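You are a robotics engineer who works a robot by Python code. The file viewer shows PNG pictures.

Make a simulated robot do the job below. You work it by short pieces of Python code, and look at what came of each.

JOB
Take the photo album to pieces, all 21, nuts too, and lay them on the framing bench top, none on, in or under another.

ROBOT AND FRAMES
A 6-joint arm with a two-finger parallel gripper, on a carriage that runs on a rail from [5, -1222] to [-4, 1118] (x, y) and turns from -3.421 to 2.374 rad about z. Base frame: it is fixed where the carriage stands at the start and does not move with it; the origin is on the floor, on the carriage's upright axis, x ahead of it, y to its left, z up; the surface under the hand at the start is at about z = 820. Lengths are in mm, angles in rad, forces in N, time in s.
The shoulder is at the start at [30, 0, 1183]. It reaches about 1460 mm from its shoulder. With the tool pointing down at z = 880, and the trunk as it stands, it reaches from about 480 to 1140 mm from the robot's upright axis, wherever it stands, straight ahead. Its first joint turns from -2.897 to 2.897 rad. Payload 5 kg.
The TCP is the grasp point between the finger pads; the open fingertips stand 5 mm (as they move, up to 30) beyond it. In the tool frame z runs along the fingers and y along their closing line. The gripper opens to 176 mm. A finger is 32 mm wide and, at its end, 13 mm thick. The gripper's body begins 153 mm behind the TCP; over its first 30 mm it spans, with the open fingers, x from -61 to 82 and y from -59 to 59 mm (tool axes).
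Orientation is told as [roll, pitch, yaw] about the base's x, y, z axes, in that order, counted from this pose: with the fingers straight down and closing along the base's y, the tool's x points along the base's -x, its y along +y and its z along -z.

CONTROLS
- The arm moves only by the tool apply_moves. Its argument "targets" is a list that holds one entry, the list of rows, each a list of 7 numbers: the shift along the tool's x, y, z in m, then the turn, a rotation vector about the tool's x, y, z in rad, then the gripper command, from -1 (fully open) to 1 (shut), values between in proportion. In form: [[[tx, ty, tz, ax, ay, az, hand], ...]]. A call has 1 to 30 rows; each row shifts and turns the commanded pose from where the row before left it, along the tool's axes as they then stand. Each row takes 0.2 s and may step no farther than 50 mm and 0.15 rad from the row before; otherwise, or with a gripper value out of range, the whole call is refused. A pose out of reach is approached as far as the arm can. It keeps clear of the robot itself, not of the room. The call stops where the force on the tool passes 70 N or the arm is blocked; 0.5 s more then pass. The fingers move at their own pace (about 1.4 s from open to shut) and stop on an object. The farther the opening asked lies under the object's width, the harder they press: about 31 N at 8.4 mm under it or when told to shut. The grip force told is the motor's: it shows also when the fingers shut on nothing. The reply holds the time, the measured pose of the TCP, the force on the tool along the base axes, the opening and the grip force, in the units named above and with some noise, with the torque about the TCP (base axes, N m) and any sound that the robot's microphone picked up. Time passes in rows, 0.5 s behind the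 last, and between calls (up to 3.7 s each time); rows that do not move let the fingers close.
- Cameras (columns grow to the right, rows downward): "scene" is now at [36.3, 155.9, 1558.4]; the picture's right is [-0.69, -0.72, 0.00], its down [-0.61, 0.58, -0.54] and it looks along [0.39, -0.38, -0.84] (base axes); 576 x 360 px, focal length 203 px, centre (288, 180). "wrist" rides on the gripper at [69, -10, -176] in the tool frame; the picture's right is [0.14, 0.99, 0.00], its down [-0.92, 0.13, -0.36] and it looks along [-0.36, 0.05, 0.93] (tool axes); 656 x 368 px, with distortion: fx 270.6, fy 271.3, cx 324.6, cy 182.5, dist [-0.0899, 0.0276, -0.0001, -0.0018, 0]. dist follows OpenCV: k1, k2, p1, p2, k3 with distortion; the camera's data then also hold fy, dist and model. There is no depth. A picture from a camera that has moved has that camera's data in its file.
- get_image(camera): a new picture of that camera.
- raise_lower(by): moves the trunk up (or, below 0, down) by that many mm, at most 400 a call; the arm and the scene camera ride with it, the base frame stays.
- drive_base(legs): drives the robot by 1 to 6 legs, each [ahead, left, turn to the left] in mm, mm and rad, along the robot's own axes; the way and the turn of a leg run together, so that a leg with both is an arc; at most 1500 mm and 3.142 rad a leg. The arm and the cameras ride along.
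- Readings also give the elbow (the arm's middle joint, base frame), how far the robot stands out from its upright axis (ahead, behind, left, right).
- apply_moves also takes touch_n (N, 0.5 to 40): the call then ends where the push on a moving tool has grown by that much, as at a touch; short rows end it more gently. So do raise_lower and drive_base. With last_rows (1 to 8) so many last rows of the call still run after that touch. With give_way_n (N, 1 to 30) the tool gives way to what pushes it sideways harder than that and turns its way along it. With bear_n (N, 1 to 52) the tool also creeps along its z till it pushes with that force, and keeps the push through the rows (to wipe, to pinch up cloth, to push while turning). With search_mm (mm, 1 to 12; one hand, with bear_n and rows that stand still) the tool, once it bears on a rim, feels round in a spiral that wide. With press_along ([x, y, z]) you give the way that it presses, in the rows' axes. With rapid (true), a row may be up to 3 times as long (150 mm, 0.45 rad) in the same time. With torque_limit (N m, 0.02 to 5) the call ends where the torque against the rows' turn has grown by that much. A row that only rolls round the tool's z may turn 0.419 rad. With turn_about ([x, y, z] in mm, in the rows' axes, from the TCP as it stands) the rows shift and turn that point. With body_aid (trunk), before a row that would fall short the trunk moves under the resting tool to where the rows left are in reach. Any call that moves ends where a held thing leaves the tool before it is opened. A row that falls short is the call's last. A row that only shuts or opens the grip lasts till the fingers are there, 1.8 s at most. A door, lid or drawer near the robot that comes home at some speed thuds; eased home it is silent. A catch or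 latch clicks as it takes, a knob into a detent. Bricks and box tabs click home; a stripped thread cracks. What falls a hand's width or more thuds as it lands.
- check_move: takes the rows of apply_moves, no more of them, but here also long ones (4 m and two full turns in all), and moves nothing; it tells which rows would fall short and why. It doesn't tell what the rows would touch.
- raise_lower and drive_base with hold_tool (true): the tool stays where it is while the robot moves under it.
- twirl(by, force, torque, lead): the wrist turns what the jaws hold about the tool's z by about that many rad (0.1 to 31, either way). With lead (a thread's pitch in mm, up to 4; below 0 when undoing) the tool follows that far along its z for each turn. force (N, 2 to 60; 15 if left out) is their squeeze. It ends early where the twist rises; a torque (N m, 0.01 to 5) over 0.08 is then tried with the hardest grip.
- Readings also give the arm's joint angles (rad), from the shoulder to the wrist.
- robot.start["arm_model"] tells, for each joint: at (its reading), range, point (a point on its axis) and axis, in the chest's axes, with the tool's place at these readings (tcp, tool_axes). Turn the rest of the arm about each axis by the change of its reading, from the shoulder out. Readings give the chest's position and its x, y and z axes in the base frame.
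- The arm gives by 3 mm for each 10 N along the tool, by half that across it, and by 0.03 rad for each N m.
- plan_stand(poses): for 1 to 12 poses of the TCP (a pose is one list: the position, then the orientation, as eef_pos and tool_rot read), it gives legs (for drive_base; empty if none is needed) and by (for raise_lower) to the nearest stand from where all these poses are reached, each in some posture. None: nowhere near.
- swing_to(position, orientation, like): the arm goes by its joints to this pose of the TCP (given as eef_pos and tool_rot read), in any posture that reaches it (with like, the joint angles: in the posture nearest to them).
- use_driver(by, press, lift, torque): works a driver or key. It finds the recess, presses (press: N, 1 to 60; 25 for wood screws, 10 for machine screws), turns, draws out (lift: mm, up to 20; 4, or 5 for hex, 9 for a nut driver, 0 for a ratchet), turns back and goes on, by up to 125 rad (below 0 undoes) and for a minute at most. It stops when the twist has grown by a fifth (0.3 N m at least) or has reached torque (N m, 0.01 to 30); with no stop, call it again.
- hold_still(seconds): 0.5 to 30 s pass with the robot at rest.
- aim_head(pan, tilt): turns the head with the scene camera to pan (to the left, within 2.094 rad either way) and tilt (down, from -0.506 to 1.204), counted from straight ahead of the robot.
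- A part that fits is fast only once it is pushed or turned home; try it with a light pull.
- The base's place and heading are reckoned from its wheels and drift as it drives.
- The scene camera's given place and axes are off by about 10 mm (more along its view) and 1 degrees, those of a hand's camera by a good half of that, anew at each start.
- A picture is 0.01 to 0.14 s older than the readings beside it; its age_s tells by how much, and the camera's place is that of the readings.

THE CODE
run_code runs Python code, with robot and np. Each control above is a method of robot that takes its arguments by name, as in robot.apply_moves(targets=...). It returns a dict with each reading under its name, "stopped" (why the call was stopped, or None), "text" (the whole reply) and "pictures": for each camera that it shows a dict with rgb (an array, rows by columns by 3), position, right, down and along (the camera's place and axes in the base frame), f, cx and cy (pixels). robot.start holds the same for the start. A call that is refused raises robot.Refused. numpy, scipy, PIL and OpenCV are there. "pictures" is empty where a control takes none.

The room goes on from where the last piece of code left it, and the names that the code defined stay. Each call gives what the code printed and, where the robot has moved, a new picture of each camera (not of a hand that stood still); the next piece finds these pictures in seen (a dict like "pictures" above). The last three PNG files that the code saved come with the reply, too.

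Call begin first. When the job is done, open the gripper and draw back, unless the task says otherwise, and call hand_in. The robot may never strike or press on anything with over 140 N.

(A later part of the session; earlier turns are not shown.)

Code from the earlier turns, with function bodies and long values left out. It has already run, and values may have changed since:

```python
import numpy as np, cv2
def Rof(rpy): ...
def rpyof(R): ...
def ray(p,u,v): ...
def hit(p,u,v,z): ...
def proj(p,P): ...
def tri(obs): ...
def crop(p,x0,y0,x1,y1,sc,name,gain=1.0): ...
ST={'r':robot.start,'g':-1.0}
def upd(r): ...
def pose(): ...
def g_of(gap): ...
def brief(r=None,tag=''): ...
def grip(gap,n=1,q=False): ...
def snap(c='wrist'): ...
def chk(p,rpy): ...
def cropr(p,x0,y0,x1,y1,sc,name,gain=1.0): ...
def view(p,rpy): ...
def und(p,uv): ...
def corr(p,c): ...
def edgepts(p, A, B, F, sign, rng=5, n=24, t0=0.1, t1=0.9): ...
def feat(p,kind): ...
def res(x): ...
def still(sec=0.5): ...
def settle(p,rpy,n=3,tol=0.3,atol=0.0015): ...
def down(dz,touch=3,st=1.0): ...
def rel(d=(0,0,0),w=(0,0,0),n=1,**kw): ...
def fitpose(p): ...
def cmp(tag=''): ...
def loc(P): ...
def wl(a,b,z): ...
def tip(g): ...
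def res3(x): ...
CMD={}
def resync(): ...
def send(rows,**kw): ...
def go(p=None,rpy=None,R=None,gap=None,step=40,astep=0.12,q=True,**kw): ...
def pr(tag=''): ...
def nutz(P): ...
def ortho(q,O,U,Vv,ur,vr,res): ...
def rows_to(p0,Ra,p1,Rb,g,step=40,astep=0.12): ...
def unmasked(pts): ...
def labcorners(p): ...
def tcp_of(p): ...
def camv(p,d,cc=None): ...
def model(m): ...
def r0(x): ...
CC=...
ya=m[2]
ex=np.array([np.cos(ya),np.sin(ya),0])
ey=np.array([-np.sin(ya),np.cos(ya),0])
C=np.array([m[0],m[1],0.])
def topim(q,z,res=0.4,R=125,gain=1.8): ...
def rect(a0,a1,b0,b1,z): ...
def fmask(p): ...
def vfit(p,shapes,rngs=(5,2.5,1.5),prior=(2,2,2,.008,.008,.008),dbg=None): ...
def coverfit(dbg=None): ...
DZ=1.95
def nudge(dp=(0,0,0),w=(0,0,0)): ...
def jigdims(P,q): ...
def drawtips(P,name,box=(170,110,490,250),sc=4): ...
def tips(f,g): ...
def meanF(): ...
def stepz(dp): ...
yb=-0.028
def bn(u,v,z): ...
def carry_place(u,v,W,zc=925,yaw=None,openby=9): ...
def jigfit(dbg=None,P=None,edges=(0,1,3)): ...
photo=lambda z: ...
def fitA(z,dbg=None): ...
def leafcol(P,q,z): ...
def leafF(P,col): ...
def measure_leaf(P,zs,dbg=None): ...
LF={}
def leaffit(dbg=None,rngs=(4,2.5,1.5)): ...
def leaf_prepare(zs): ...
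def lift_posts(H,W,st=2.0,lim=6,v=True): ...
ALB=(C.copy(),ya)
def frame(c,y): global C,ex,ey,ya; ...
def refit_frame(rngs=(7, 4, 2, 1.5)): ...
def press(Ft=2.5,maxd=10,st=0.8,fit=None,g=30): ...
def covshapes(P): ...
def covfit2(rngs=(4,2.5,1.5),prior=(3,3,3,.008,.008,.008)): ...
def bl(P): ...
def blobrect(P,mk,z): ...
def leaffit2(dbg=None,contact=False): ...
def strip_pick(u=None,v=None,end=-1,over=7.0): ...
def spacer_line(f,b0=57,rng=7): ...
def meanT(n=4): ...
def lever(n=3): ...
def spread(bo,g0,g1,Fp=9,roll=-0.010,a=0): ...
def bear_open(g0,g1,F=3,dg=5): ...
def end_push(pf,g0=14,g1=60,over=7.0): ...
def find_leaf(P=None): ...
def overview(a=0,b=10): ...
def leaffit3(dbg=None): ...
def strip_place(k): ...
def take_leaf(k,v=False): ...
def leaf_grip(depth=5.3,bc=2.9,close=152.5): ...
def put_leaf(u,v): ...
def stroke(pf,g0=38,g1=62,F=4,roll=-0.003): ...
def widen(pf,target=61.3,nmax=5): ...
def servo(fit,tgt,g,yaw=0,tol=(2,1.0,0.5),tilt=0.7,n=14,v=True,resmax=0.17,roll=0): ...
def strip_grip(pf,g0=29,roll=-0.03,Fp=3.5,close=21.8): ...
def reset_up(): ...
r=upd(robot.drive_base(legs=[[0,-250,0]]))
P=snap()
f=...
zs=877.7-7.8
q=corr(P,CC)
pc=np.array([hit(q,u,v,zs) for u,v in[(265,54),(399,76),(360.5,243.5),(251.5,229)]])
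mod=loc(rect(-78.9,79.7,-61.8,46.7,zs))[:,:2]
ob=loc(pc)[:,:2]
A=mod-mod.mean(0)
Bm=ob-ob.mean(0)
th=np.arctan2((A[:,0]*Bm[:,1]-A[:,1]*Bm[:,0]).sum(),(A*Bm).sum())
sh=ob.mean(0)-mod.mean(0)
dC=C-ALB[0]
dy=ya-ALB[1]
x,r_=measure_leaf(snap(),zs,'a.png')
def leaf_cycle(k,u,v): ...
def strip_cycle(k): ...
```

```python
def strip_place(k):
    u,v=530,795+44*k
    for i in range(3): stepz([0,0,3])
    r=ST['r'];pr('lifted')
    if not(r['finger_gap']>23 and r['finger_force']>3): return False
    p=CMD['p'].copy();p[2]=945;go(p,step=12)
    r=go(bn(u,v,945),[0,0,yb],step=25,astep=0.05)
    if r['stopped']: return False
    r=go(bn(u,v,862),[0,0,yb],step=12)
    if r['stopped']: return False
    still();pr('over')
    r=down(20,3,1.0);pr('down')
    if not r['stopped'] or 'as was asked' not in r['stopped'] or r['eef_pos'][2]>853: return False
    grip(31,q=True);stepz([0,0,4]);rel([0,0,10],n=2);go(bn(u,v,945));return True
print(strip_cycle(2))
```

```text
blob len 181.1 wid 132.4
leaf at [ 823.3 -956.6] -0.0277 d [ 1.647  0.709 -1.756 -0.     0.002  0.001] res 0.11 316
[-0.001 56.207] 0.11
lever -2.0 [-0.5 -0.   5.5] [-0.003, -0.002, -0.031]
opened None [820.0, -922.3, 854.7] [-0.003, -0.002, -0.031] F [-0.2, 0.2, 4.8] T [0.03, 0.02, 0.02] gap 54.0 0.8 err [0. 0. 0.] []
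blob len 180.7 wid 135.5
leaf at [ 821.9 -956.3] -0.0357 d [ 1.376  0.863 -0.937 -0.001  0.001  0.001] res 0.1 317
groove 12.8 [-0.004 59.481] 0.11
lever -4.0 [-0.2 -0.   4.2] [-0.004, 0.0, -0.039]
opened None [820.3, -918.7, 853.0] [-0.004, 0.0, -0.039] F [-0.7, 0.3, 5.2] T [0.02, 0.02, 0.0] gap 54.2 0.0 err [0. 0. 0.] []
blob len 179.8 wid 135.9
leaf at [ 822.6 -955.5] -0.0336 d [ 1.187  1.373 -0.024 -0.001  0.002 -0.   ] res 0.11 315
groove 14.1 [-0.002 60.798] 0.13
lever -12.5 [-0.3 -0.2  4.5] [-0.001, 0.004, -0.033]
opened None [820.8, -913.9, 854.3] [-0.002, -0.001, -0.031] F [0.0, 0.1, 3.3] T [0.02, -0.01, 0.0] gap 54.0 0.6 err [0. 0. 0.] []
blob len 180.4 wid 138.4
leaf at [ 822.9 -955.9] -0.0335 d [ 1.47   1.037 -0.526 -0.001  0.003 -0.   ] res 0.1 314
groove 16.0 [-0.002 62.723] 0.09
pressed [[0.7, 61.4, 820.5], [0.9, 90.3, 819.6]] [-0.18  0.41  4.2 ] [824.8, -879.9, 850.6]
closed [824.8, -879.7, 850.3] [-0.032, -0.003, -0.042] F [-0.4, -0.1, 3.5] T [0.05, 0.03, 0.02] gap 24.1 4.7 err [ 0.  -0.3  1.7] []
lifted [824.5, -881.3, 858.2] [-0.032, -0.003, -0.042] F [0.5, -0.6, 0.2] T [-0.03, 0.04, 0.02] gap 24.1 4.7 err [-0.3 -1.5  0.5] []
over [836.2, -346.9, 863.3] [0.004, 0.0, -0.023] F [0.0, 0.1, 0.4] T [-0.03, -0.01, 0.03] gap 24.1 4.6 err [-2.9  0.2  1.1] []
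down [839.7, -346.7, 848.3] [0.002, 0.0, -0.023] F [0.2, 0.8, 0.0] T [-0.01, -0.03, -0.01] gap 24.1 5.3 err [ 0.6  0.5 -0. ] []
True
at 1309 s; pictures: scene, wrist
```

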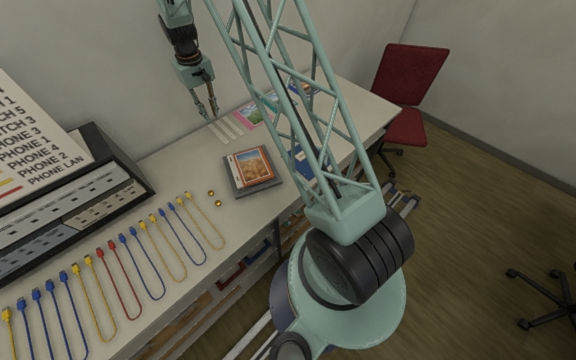

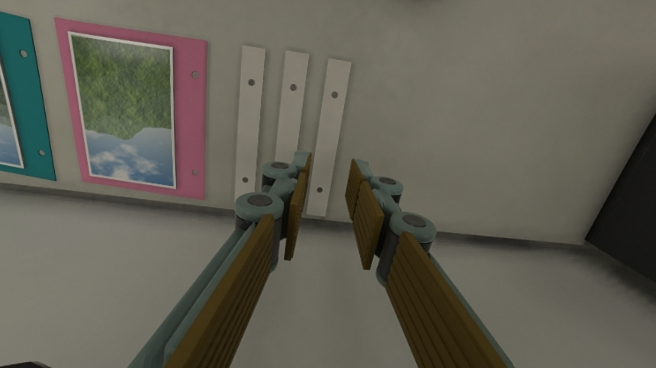

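```python
ok=leaf_cycle(3,316,200);print(ok)
if ok: print(strip_cycle(3))
```

```text
col [104.5  54.5  19. ] d [ 0.4 -0.1  0.2] [0.1 0.2 2.8] dims [-75.4 -79.1  79.4 -61.6  46.8 -90.   90.3  56.8  80.8] sh -0.3 res 0.1
touch [537.9, -323.6, 882.2] [0.001, 0.004, -0.352] F [0.3, -0.3, 1.7] T [0.06, -0.05, 0.0] gap 139.8 0.1 err [-0.6 -0.1 -0. ] []
    [[1.58, -65.78, 864.67], [1.78, 74.02, 865.87]] 0.1 271
touch [538.5, -323.5, 881.3] [0.001, 0.004, -0.352] F [-0.1, 0.3, 1.3] T [0.05, -0.04, 0.01] gap 140.1 0.1 err [0.1 0.2 0. ] []
    [[1.59, -65.15, 864.87], [1.78, 74.96, 865.89]] 0.1 271
dz [0.13 0.11]
pre [5.46 5.53]
grip [534.5, -323.8, 871.9] [-0.002, 0.002, -0.346] F [0.0, 0.3, -0.1] T [-0.02, 0.01, 0.03] gap 156.1 7.8 err [-1.   0.5 -0.7] []
   depth [5.17 5.21] b [-75.5  80.6] a [ 0.4 -0.3]
off posts [535.1, -323.5, 908.1] [-0.003, -0.003, -0.35] F [-0.2, -0.5, -0.5] T [0.0, -0.01, -0.02] gap 156.1 9.4 err [ 0.3  0.4 -0.4] []
True [-0.05  0.07 -0.36]
over [608.5, -1023.2, 846.4] [0.001, -0.001, -0.021] F [0.0, -0.7, -0.3] T [0.01, 0.01, 0.01] gap 156.1 9.0 err [ 1.8  0.6 -0.4] []
down stopped in row 15: the force on the tool [608.3, -1023.0, 833.1] [0.001, -0.001, -0.021] F [0.8, -0.8, 0.2] T [-0.01, 0.01, -0.01] gap 156.1 9.5 err [ 1.6  0.8 -0. ] []
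open [608.2, -1023.1, 833.1] [0.001, -0.001, -0.021] F [0.2, -0.1, 0.5] T [-0.01, 0.0, -0.03] gap 165.5 0.0 err [ 1.5  0.7 -0. ] []
True
blob len 182.5 wid 133.7
leaf at [  609.9 -1024.3] -0.0272 d [ 1.652  0.336 -0.948 -0.001  0.003  0.001] res 0.1 317
[-0.    56.562] 0.11
lever -6.7 [-0.6  0.4  4.4] [-0.001, 0.005, -0.031]
opened None [607.1, -989.4, 853.2] [-0.003, 0.0, -0.029] F [-0.7, 0.8, 2.8] T [0.04, 0.0, 0.0] gap 53.8 0.1 err [0. 0. 0.] []
blob len 182.6 wid 137.2
leaf at [  609.3 -1025.8] -0.0273 d [ 1.603  0.19  -1.257 -0.001  0.002 -0.001] res 0.1 316
groove 13.5 [-0.004 60.166] 0.09
lever 4.2 [-0.1  0.2  4.7] [-0.004, -0.001, -0.022]
opened None [607.0, -986.5, 853.7] [-0.002, 0.0, -0.031] F [0.1, 0.0, 5.6] T [0.02, -0.01, 0.0] gap 54.0 0.2 err [0. 0. 0.] []
blob len 182.6 wid 140.6
leaf at [  609.7 -1025.8] -0.0269 d [ 1.765  0.307 -1.334 -0.002  0.003 -0.001] res 0.1 319
groove 15.4 [-0.019 62.115] 0.09
pressed [[-0.4, 61.6, 819.6], [0.1, 90.6, 818.7]] [-0.42  1.04  4.69] [609.7, -949.7, 849.2]
closed [609.0, -950.1, 849.0] [-0.027, 0.0, -0.046] F [0.2, 0.7, 4.6] T [0.0, 0.0, -0.05] gap 24.3 4.9 err [-1.2  0.1  1.6] []
lifted [610.1, -950.8, 856.7] [-0.025, 0.0, -0.046] F [0.1, -0.4, -0.2] T [-0.03, 0.01, 0.02] gap 24.3 6.5 err [ 0.1 -0.6  0.2] []
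over [837.6, -302.6, 863.4] [0.005, -0.005, -0.022] F [0.7, -0.2, -0.2] T [0.05, -0.03, 0.0] gap 24.3 6.1 err [-2.7  0.5  1.2] []
down [837.7, -302.7, 847.7] [0.005, -0.004, -0.022] F [-0.1, 0.8, 0.5] T [-0.02, 0.03, 0.0] gap 24.3 5.8 err [-2.6  0.4  0. ] []
True
at 1426 s; pictures: scene, wrist, a.png, b.png
```

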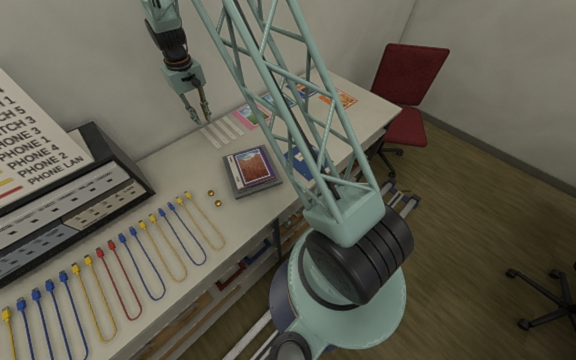

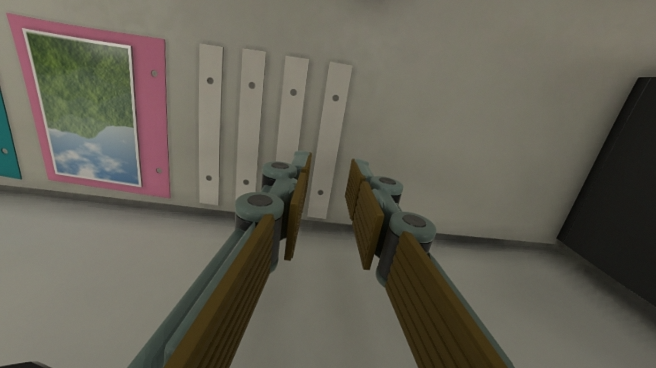

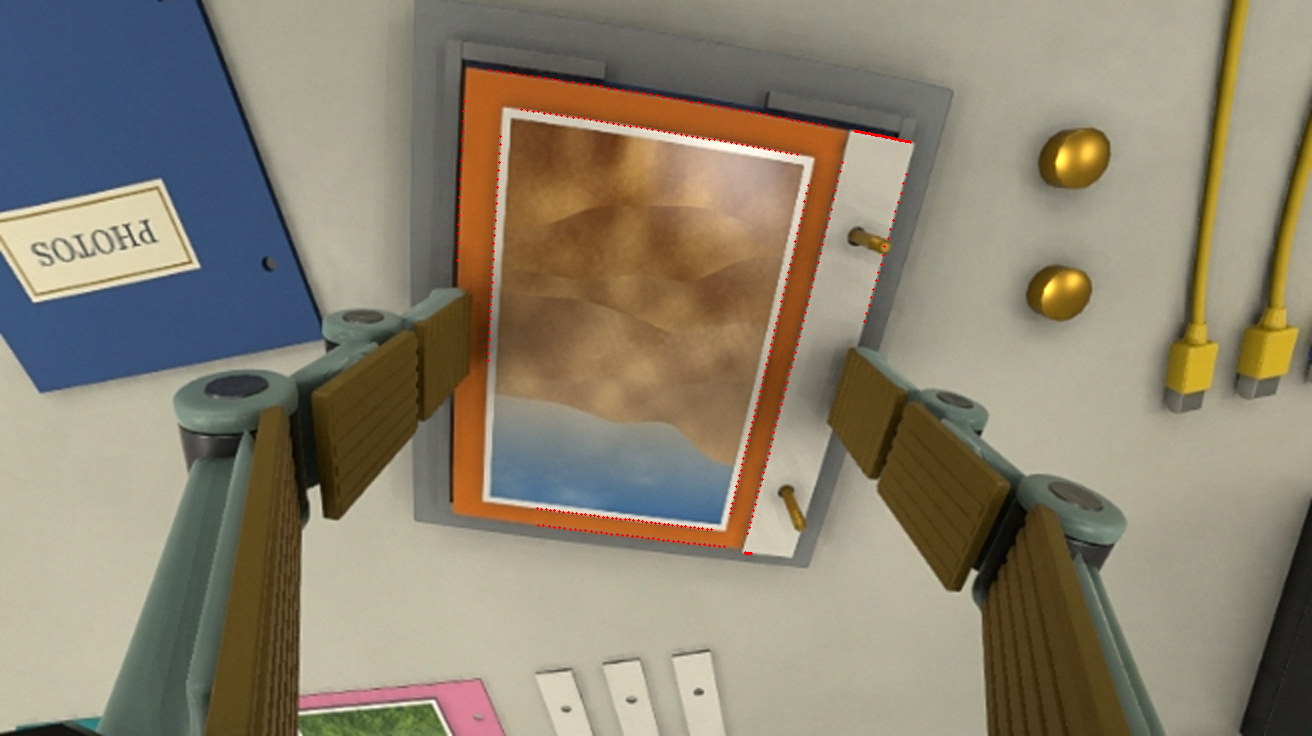

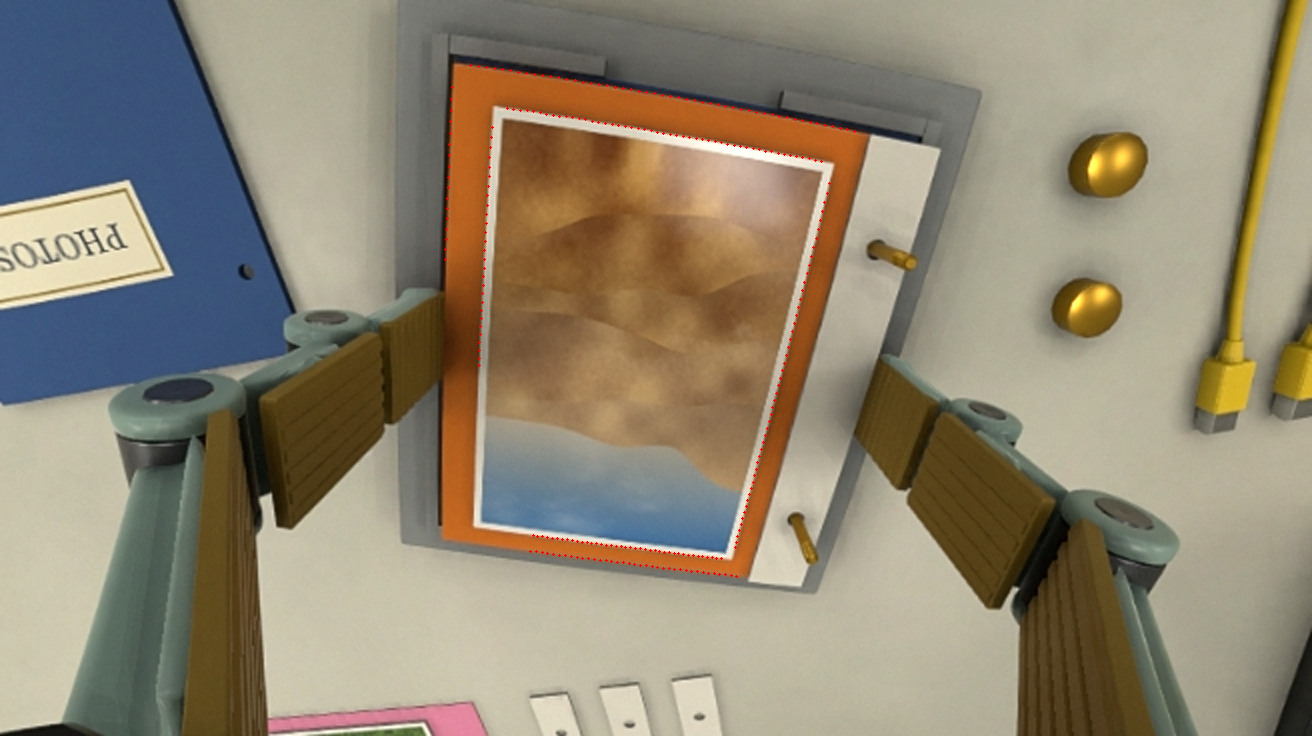

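```python
ok=leaf_cycle(4,316,410);print(ok)
if ok: print(strip_cycle(4))
import os
os.remove('a.png')
```

```text
col [48.5 28.5 61. ] d [ 1.8 -0.  -0.1] [1.7 1.  1.2] dims [-75.4 -79.1  79.5 -61.5  47.  -90.   90.2  56.4  80.6] sh 0.3 res 0.1
touch [539.7, -324.0, 877.5] [0.004, 0.002, -0.351] F [-0.8, 0.1, 0.5] T [0.02, -0.01, -0.06] gap 139.6 0.1 err [ 1.1 -0.7  0. ] []
    [[2.59, -65.19, 860.92], [2.36, 74.41, 861.93]] 0.1 272
touch [537.7, -324.0, 878.5] [0.005, 0.004, -0.35] F [1.1, 0.6, 0.2] T [0.05, -0.03, -0.05] gap 139.6 0.7 err [-0.9 -0.8  0. ] []
    [[1.65, -64.51, 861.0], [1.38, 75.1, 862.08]] 0.1 266
dz [0.17 0.02]
pre [5.61 5.23]
grip [536.4, -323.9, 867.1] [0.001, -0.006, -0.351] F [0.1, -0.2, 0.7] T [0.02, 0.07, -0.02] gap 155.8 9.3 err [ 0.   0.5 -1.9] []
   depth [5.94 5.54] b [-75.2  80.6] a [-0.  -0.2]
off posts [537.0, -324.2, 907.4] [-0.005, -0.004, -0.352] F [-0.4, 0.2, 0.0] T [0.0, -0.03, 0.0] gap 155.8 8.8 err [0.6 0.  0.1] []
True [ 0.14  0.18 -0.58]
over [610.5, -814.5, 846.4] [-0.003, -0.002, -0.032] F [0.5, -0.2, 0.1] T [0.01, 0.0, 0.01] gap 155.8 9.3 err [-1.6 -0.4 -0.4] []
down stopped in row 16: the force on the tool [611.8, -814.4, 832.7] [0.0, -0.003, -0.032] F [-0.1, -0.2, 0.7] T [0.01, 0.01, -0.01] gap 155.8 9.1 err [-0.2 -0.4 -0. ] []
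open [611.8, -814.4, 832.7] [0.0, -0.003, -0.032] F [-0.1, 0.1, -0.2] T [0.0, -0.01, 0.0] gap 165.7 0.2 err [-0.2 -0.4 -0. ] []
True
blob len 181.0 wid 132.1
leaf at [ 613.7 -817. ] -0.0316 d [ 1.773  1.22  -0.741 -0.002  0.005  0.001] res 0.1 316
[-0.002 56.526] 0.11
lever -5.2 [-0.3 -0.2  5.3] [-0.004, -0.001, -0.031]
opened None [611.1, -781.7, 853.4] [-0.004, -0.001, -0.031] F [0.3, -0.2, 2.8] T [0.08, 0.01, 0.03] gap 53.9 0.7 err [0. 0. 0.] []
blob len 180.9 wid 134.7
leaf at [ 613.2 -815.1] -0.0332 d [ 1.435  1.022 -0.677 -0.002  0.003 -0.001] res 0.1 317
groove 12.0 [-0.003 58.65 ] 0.11
lever -11.6 [ 0.1 -0.3  4.9] [-0.002, -0.001, -0.032]
opened None [610.3, -777.4, 853.6] [-0.003, 0.001, -0.031] F [0.1, -0.2, 3.5] T [-0.01, 0.01, 0.02] gap 54.5 0.1 err [0. 0. 0.] []
blob len 180.8 wid 138.2
leaf at [ 613.1 -814.7] -0.033 d [ 1.455  1.011 -0.637 -0.001  0.004 -0.002] res 0.1 316
groove 15.2 [-0.008 61.945] 0.11
pressed [[-1.0, 60.7, 818.7], [-0.7, 89.6, 817.6]] [1.2  1.35 5.43] [614.5, -740.8, 850.8]
closed [614.5, -740.8, 850.7] [-0.028, -0.005, -0.044] F [0.1, 0.0, 4.4] T [-0.03, 0.02, -0.06] gap 24.0 6.0 err [ 0.8 -0.6  1.9] []
lifted [612.6, -740.5, 856.1] [-0.028, -0.003, -0.045] F [-0.5, -0.2, 0.3] T [-0.02, -0.01, -0.02] gap 24.0 6.6 err [-0.7 -0.3 -1.1] []
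over [842.5, -260.7, 864.4] [0.002, -0.001, -0.03] F [-0.4, 0.4, 0.2] T [0.0, 0.0, 0.03] gap 24.0 5.8 err [ 0.4 -1.3  2. ] []
down [840.4, -257.7, 848.9] [0.002, 0.0, -0.03] F [0.1, -0.3, 0.8] T [0.02, -0.02, -0.03] gap 24.0 6.5 err [-1.7  1.7 -0. ] []
True
at 1542 s; pictures: scene, wrist, b.png
```

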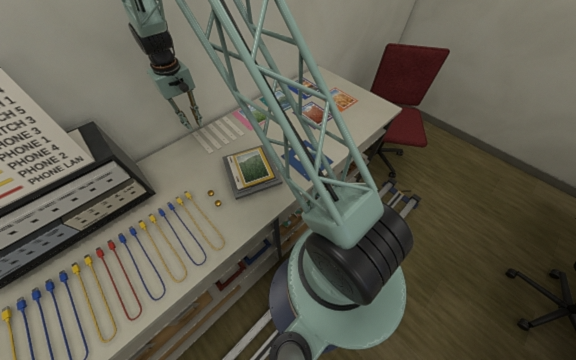

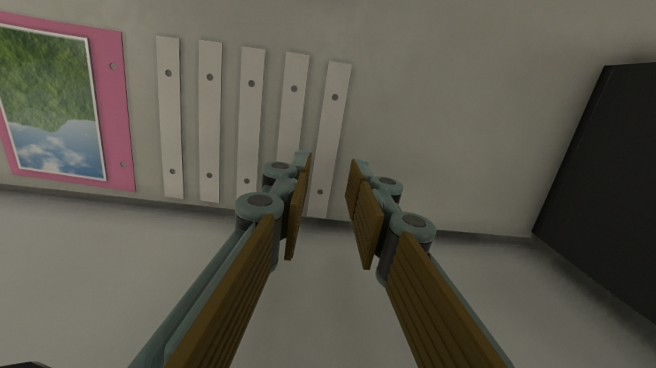

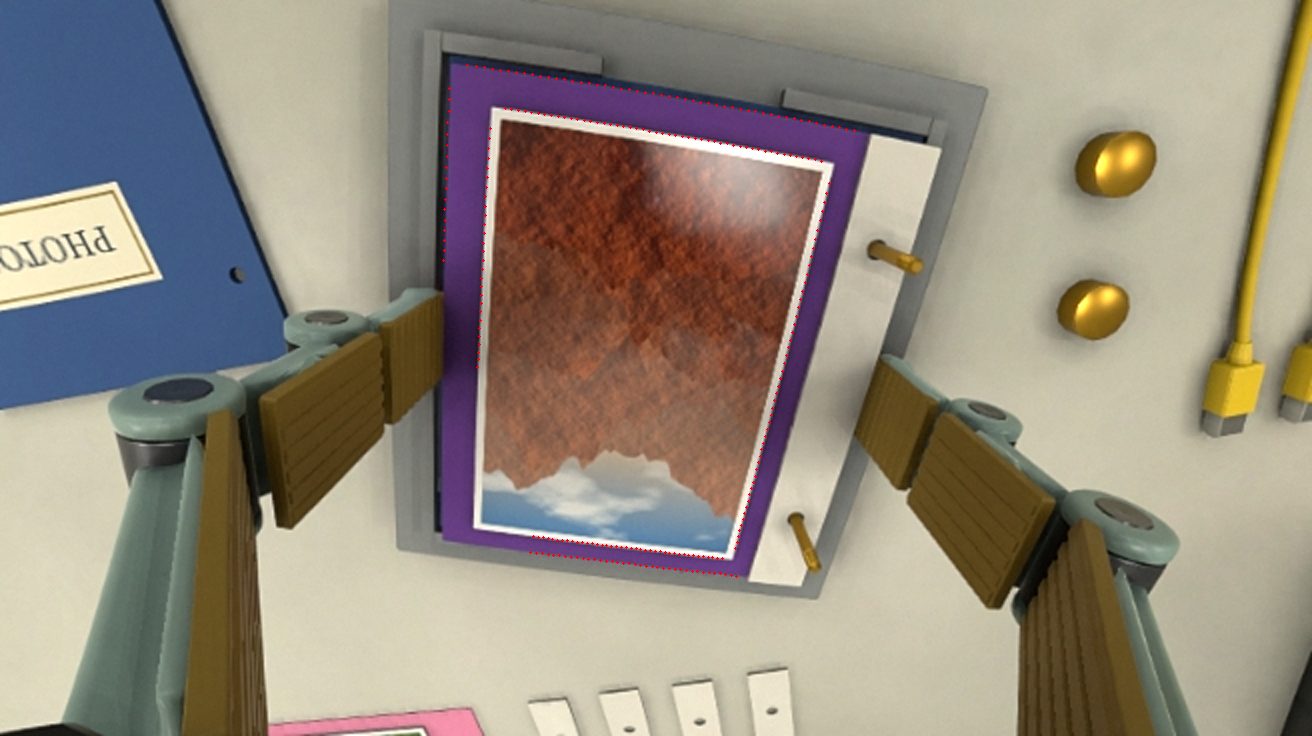

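```python
ok=leaf_cycle(5,316,620);print(ok)
if ok: print(strip_cycle(5))
os.remove('a.png')
```

```text
col [103.   83.5  18. ] d [-0.4  0.1 -0.6] [-0.5  1.7  1.1] dims [-75.4 -79.   79.4 -61.7  46.7 -90.   90.1  56.8  80.7] sh 0.1 res 0.1
touch [537.7, -324.1, 874.6] [0.003, -0.003, -0.352] F [-0.1, -0.2, 0.8] T [0.01, -0.05, 0.0] gap 139.7 0.2 err [-1.  -0.6  0. ] []
    [[1.17, -65.13, 857.56], [1.07, 74.57, 858.06]] 0.1 271
touch [539.1, -322.6, 874.4] [0.003, -0.003, -0.352] F [1.1, -0.6, 0.7] T [0.05, -0.03, 0.02] gap 139.7 0.4 err [ 0.5  1.  -0. ] []
    [[1.11, -65.09, 857.0], [1.02, 74.61, 858.09]] 0.1 271
dz [0.14 0.11]
pre [5.28 4.95]
grip [536.5, -324.2, 864.2] [0.001, -0.003, -0.351] F [1.0, -0.4, -0.2] T [-0.01, 0.04, 0.03] gap 156.1 8.8 err [-0.5  0.5 -0.8] []
   depth [6.27 6.12] b [-75.5  80.6] a [-0.2 -0.3]
off posts [537.6, -324.3, 908.9] [0.001, -0.003, -0.351] F [-0.3, 0.8, -0.4] T [0.02, 0.0, -0.01] gap 156.1 9.1 err [1.  0.1 1.1] []
True [-0.11  0.13 -0.53]
over [617.1, -607.0, 846.5] [0.003, 0.001, -0.03] F [-0.2, 0.9, 0.7] T [-0.02, -0.01, 0.01] gap 156.1 8.9 err [-1.  -2.5 -0.4] []
down stopped in row 16: the force on the tool [617.9, -605.3, 831.8] [0.0, 0.0, -0.029] F [0.5, 0.5, 0.3] T [-0.03, -0.02, 0.0] gap 156.1 8.8 err [-0.2 -0.7  0. ] []
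open [617.9, -605.3, 831.8] [0.001, -0.002, -0.029] F [0.1, -0.5, -1.3] T [0.01, 0.02, 0.0] gap 165.4 0.0 err [-0.2 -0.7  0. ] []
True
blob len 182.9 wid 133.6
leaf at [ 620.4 -606. ] -0.0311 d [ 1.65   0.274 -1.238 -0.001  0.001  0.002] res 0.1 319
[-0.001 56.579] 0.11
lever 1.2 [-0.5 -0.1  8. ] [-0.006, 0.002, -0.033]
opened None [617.5, -571.8, 853.8] [-0.004, 0.002, -0.033] F [0.2, 0.1, 3.8] T [0.01, 0.04, 0.02] gap 54.0 0.1 err [0. 0. 0.] []
blob len 182.5 wid 137.1
leaf at [ 621.6 -606.3] -0.0313 d [ 1.668  0.329 -0.955 -0.001  0.002  0.   ] res 0.1 315
groove 13.2 [ 0.002 59.922] 0.12
lever 7.4 [-0.   0.2  5.2] [-0.007, -0.002, -0.033]
opened None [618.4, -568.8, 852.4] [-0.005, 0.0, -0.033] F [0.7, -0.3, 3.4] T [0.04, -0.02, 0.03] gap 54.6 0.1 err [0. 0. 0.] []
blob len 182.0 wid 138.9
leaf at [ 621.2 -603.5] -0.0348 d [ 1.596  0.58   0.044 -0.     0.004  0.001] res 0.1 316
groove 15.6 [ 0.001 62.291] 0.12
pressed [[-0.5, 62.3, 820.3], [-0.6, 91.3, 819.5]] [-2.22 -1.71  8.33] [621.3, -527.6, 850.0]
closed [621.4, -527.2, 849.8] [-0.032, -0.002, -0.028] F [-0.3, 0.3, 8.0] T [-0.03, 0.03, 0.03] gap 24.2 5.4 err [0.4 1.4 1.5] []
lifted [621.3, -529.7, 857.3] [-0.03, 0.002, -0.029] F [0.1, -0.3, -0.3] T [0.01, -0.01, 0.02] gap 24.2 5.3 err [ 0.4 -1.2  0.3] []
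over [843.1, -214.3, 861.2] [0.003, -0.008, -0.021] F [0.0, 0.0, 0.2] T [0.0, 0.02, 0.02] gap 24.2 5.2 err [-0.1  0.8 -0.7] []
down [843.7, -216.2, 849.1] [0.003, -0.008, -0.021] F [-0.1, 0.1, 0.4] T [-0.01, 0.05, -0.02] gap 24.2 5.1 err [ 0.6 -1.  -0. ] []
True
at 1658 s; pictures: scene, wrist, b.png
```

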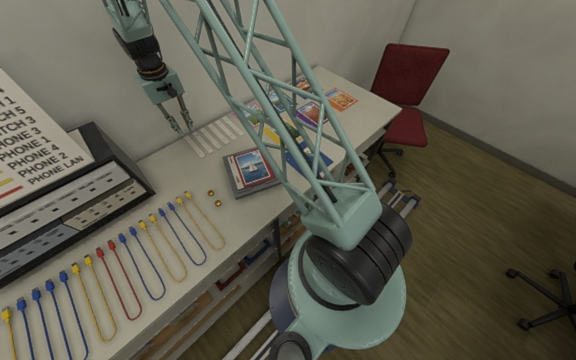

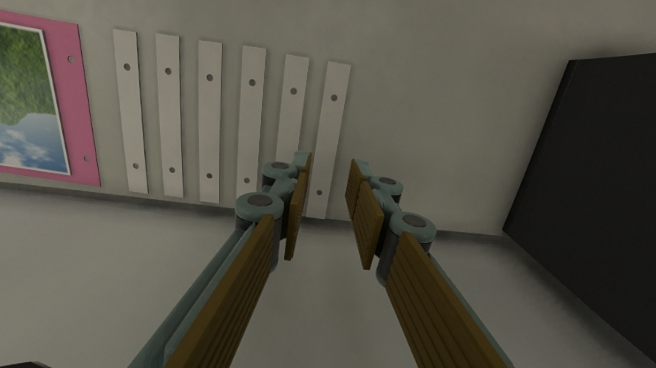

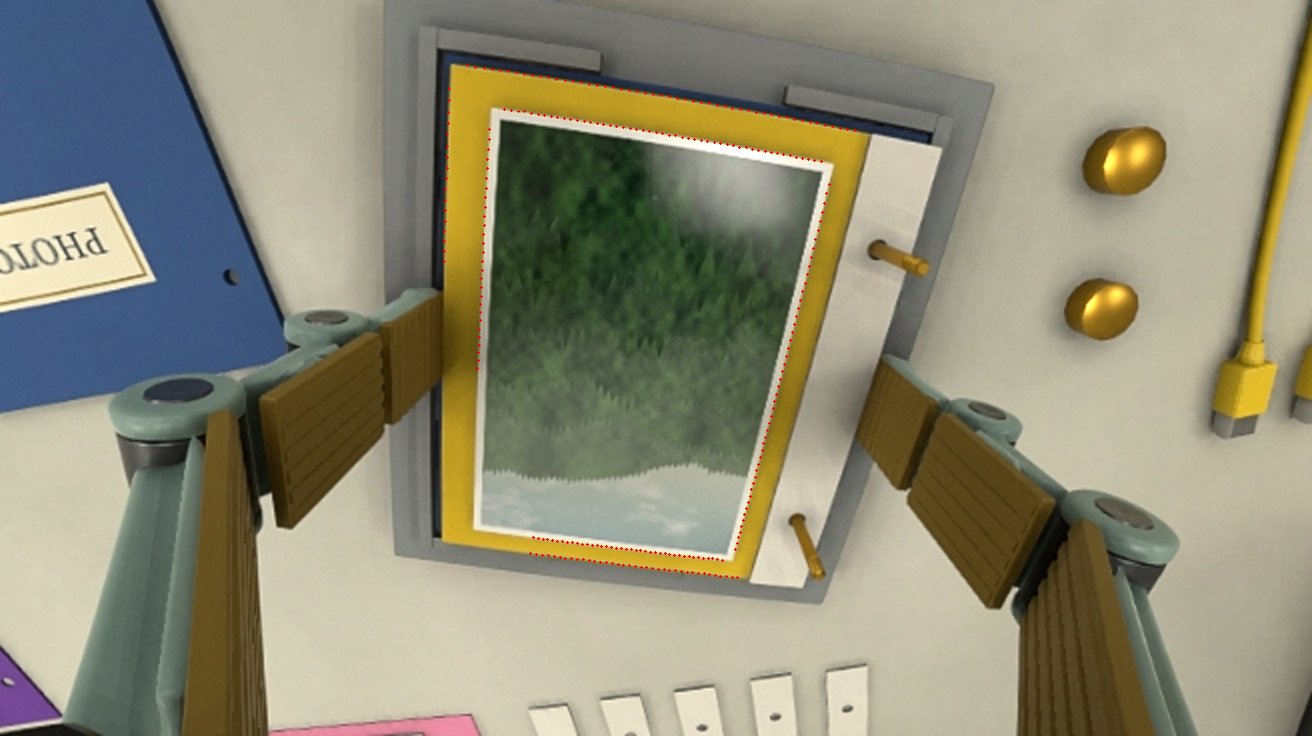

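```python
ok=leaf_cycle(6,108,474);print(ok)
if ok: print(strip_cycle(6))
os.remove('a.png')
```

```text
col [80. 27. 21.] d [-1.2  0.1 -0.4] [1.  0.9 2.9] dims [-75.4 -79.1  79.4 -61.6  46.6 -90.1  90.   56.5  80.6] sh -0.2 res 0.1
touch [539.3, -321.6, 872.3] [-0.002, 0.004, -0.35] F [-0.6, -0.5, 0.4] T [0.03, -0.02, -0.01] gap 139.4 0.1 err [0.8 1.4 0.1] []
    [[1.31, -63.87, 854.28], [1.31, 75.54, 853.83]] 0.1 261
touch [540.0, -321.2, 869.7] [-0.002, 0.004, -0.35] F [0.2, 0.3, 0.4] T [0.07, -0.02, 0.01] gap 139.4 0.0 err [1.3 2.  0. ] []
    [[1.37, -63.45, 853.79], [1.4, 75.95, 853.7]] 0.09 258
dz [0.47 0.6 ]
pre [5.84 5.44]
grip [535.2, -325.3, 860.4] [0.0, 0.0, -0.351] F [-0.6, -0.2, 3.8] T [0.02, -0.02, 0.04] gap 155.9 8.8 err [-0.9 -0.  -0.3] []
   depth [5.73 5.41] b [-75.4  80.5] a [-0.4 -0.4]
off posts [535.7, -324.9, 907.8] [0.0, -0.002, -0.35] F [-0.7, -0.8, 0.1] T [-0.03, 0.01, -0.03] gap 155.9 9.0 err [ 0.4  0.3 -1.1] []
True [ 0.   -0.06 -0.58]
over [404.5, -743.2, 846.5] [-0.001, 0.0, -0.024] F [0.7, 0.3, -1.0] T [0.01, 0.01, 0.02] gap 155.9 9.6 err [-1.5  0.8 -0.3] []
down stopped in row 15: the force on the tool [404.9, -744.3, 833.3] [-0.001, 0.0, -0.024] F [-1.1, 0.1, 0.6] T [-0.01, 0.0, -0.02] gap 155.9 9.2 err [-1.1 -0.3 -0. ] []
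open [404.9, -744.2, 833.3] [-0.001, 0.0, -0.024] F [-0.2, -0.1, -0.2] T [0.0, -0.04, 0.01] gap 165.5 0.0 err [-1.1 -0.2 -0. ] []
True
blob len 181.9 wid 133.0
leaf at [ 407.1 -744.7] -0.0261 d [ 1.115  0.601 -0.085 -0.001  0.     0.001] res 0.1 314
[-0.    56.321] 0.09
lever -11.8 [-0.4  0.5  4.3] [-0.002, 0.0, -0.028]
opened None [403.8, -710.9, 853.1] [-0.003, 0.0, -0.027] F [-0.3, 0.3, 2.4] T [0.02, 0.02, 0.02] gap 54.1 0.1 err [0. 0. 0.] []
blob len 183.0 wid 136.2
leaf at [ 407.1 -746. ] -0.0266 d [ 1.819 -0.213 -1.694  0.     0.002  0.   ] res 0.1 314
groove 11.6 [-0.001 58.267] 0.1
lever -10.8 [-2.1 -0.9  7.9] [-0.003, -0.002, -0.031]
opened None [405.1, -708.8, 852.9] [-0.003, 0.0, -0.025] F [-0.3, 1.4, 3.2] T [0.06, 0.04, -0.04] gap 54.0 0.5 err [0. 0. 0.] []
blob len 182.7 wid 139.5
leaf at [ 407.6 -746.3] -0.0251 d [ 1.202  0.058 -0.634  0.    -0.001 -0.001] res 0.1 316
groove 15.4 [-0.005 62.067] 0.08
pressed [[-0.6, 59.5, 819.7], [-0.4, 88.5, 818.8]] [-0.14  0.47  5.62] [407.6, -673.6, 849.7]
closed [407.6, -673.6, 849.5] [-0.029, -0.001, -0.032] F [-0.5, -0.6, 5.2] T [-0.03, 0.04, 0.01] gap 24.2 6.5 err [-0.  -2.4  2.1] []
lifted [406.2, -672.1, 856.2] [-0.029, -0.001, -0.032] F [-1.1, -0.2, -0.9] T [0.02, 0.0, 0.03] gap 24.2 7.0 err [-1.3 -0.6 -0.4] []
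over [843.1, -171.0, 864.0] [0.003, -0.007, -0.025] F [-0.1, -0.5, -0.3] T [-0.01, 0.01, 0.01] gap 24.2 6.7 err [-1.2  0.2  1.8] []
down [842.9, -169.6, 849.5] [0.003, -0.006, -0.026] F [0.5, -0.2, 1.3] T [-0.01, 0.02, 0.05] gap 24.2 6.7 err [-1.3  1.6  0. ] []
True
at 1778 s; pictures: scene, wrist, b.png
```

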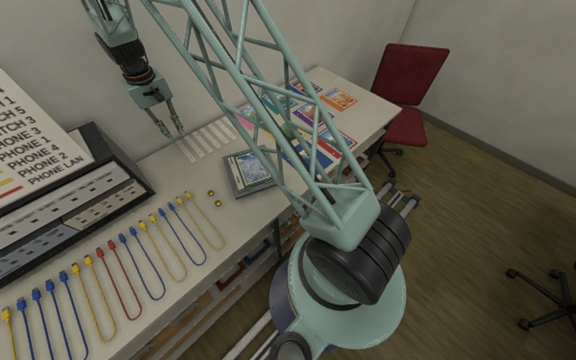

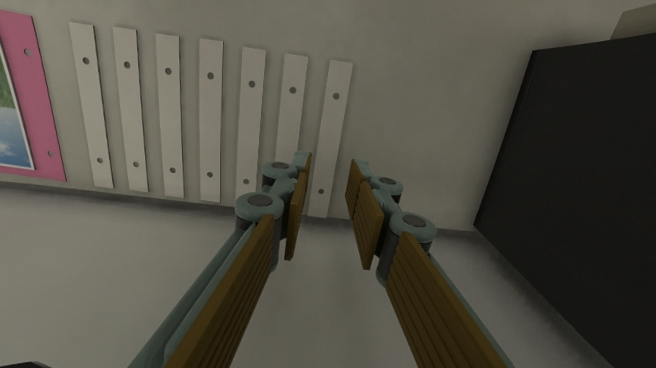

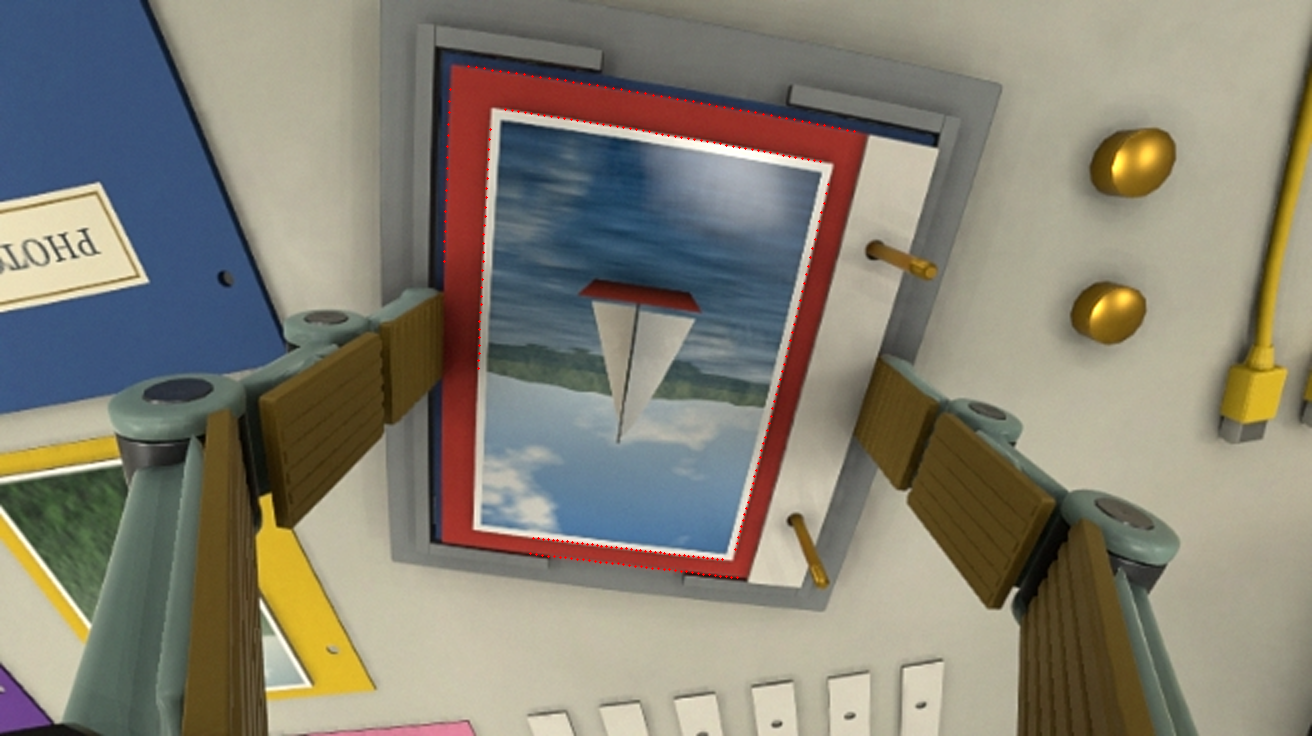

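```python
frame(*ALB)
go(wl(0,4,950),[0,0,ya],gap=176);go(wl(0,4,910),[0,0,ya]);still();PA=snap()
crop(PA,190,0,500,300,3.5,'a.png',1.5)
go(wl(0,-150,1000),[0,0,ya+np.pi/2])
chk(wl(0,-95,890),[0,-0.9,ya+np.pi/2])
go(wl(0,-95,890),[0,-0.9,ya+np.pi/2]);still();P7=snap();pr()
go(wl(0,-150,1000),[0,0,ya+np.pi/2])
cropr(P7,170,60,500,240,4,'b.png',1.7)
```

```text
would fall short: row 1 (row 1: joint 6 at its end (1 is at the shoulder); short by 22.0 mm and 0.157 rad; another posture of the arm reaches the last pose; with body_aid the robot looks for a place from which the rows are in reach)
 t 1787.3 pos [502.3, -426.3, 912.2] rot [0.022, -0.724, 1.211] F [1.0, 0.6, -0.3] T [0.09, 0.03, 0.05] gap 176.0 ff 0.1 stop None
    | out of reach, approached as far as the arm can: row 7 (row 7: joint 6 at its end (1 is at the shoulder); short by 10.0 mm and 0.052 rad)
    | joints allow a turn about the tool's z of: [5.934, 0.0]
 [502.1, -426.3, 912.4] [0.021, -0.725, 1.206] F [0.4, -0.3, 0.4] T [0.05, 0.01, 0.02] gap 176.0 0.1 err [-0.2  0.   0.2] []
at 1790 s; pictures: scene, wrist, a.png, b.png
```

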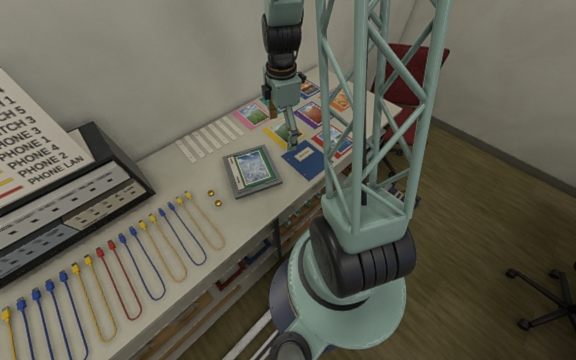

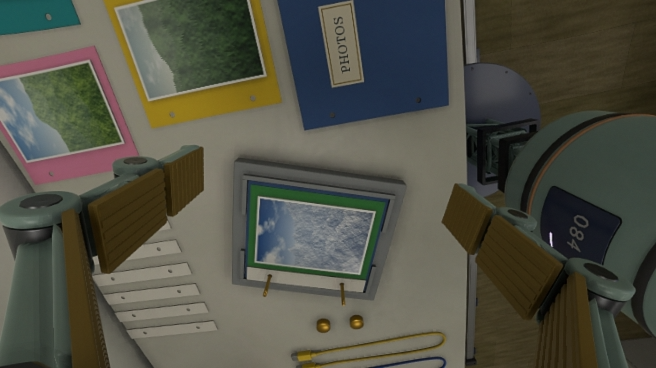

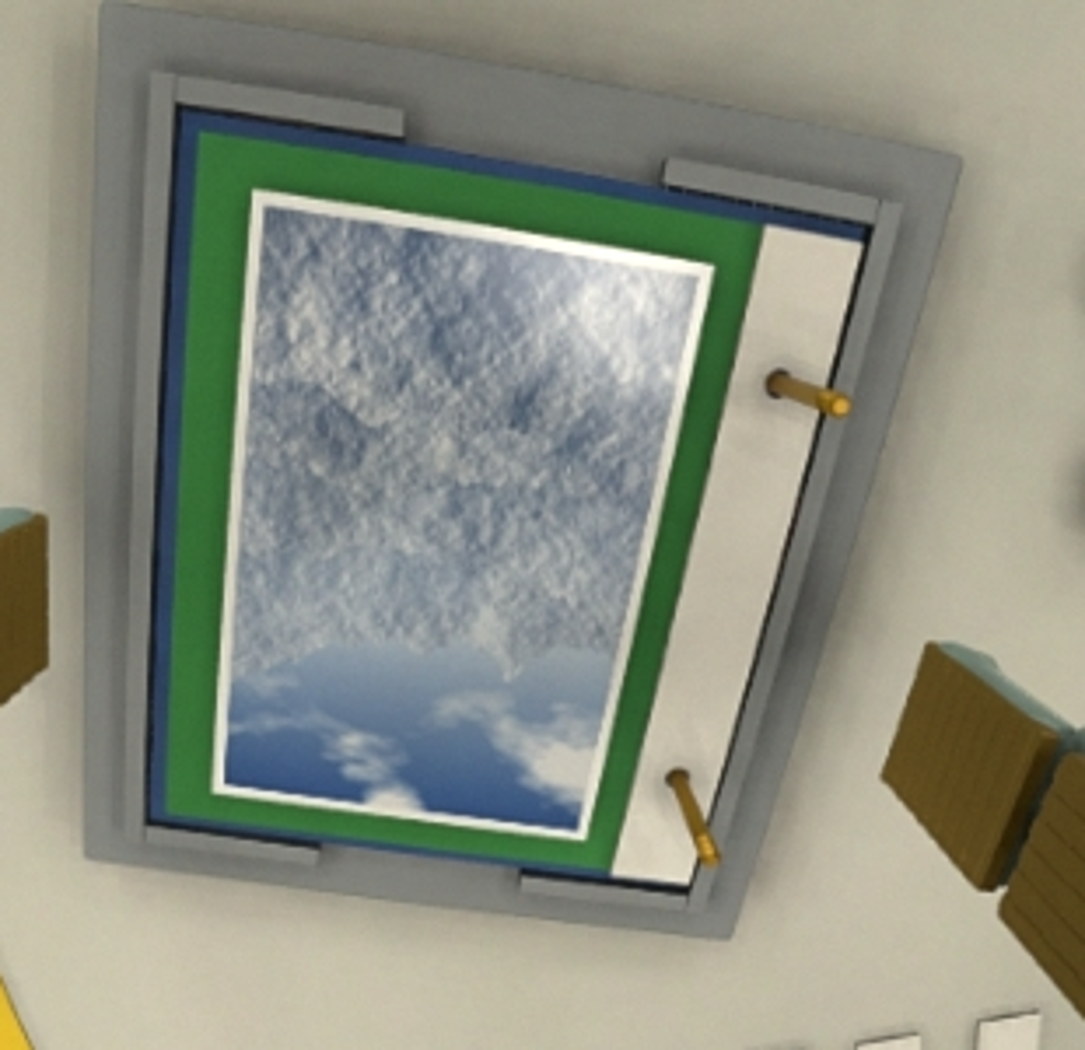

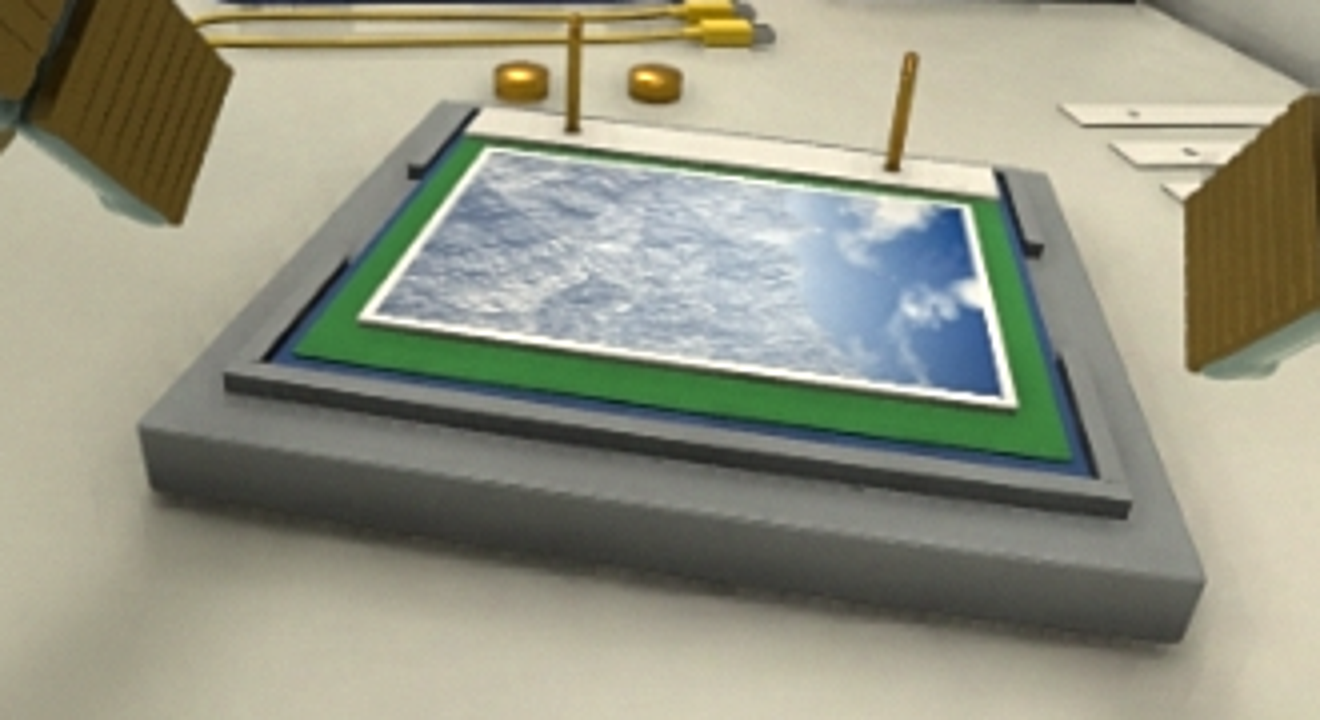

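```python
go(wl(0,4,960),[0,0,ya])
print(take_leaf(7))
zs=LF['zs'];grip(163,q=True)
go(wl(-3,1.4,zs+1+tip(163)-DZ),[0,0,ya],step=2,touch_n=4)
f,ok=servo(leaffit,(0,2.9,zs-0.5),163,tol=(2,0.7,1),tilt=0.65,n=25,v=False);print(ok)
press(3);f=leaffit();T=tips(f,ST['r']['finger_gap']);print('depth on rim',(zs-T[:,2]).round(2),T[:,1].round(1),meanF(),ST['r']['wrist_torque'])
stepz([0,0,5])
```

```text
col [29.5 60.5 29. ] d [0.3 0.1 0.3] [ 2.7 -0.2 -0.6] dims [-75.4 -79.1  79.5 -61.7  46.8 -90.1  90.5  56.5  80.6] sh 0.4 res 0.1
touch [538.4, -324.0, 867.5] [0.002, -0.001, -0.349] F [-0.8, 0.2, 0.2] T [0.01, -0.03, -0.02] gap 140.1 0.0 err [-0.2 -0.7 -0.1] []
    [[1.24, -64.63, 850.23], [1.22, 75.48, 850.39]] 0.1 271
touch [538.5, -323.7, 867.6] [0.002, -0.001, -0.349] F [0.0, -1.2, 0.1] T [0.0, 0.03, -0.01] gap 140.1 0.0 err [-0.3 -0.2  0. ] []
    [[1.6, -64.51, 850.11], [1.55, 75.6, 850.5]] 0.1 272
dz [ 0.01 -0.1 ]
True
True
depth on rim [2.13 1.83] [-79.1  84.7] [0.75 0.72 3.34] [-0.14, 0.08, 0.03]
at 1810 s; pictures: scene, wrist, a.png
```

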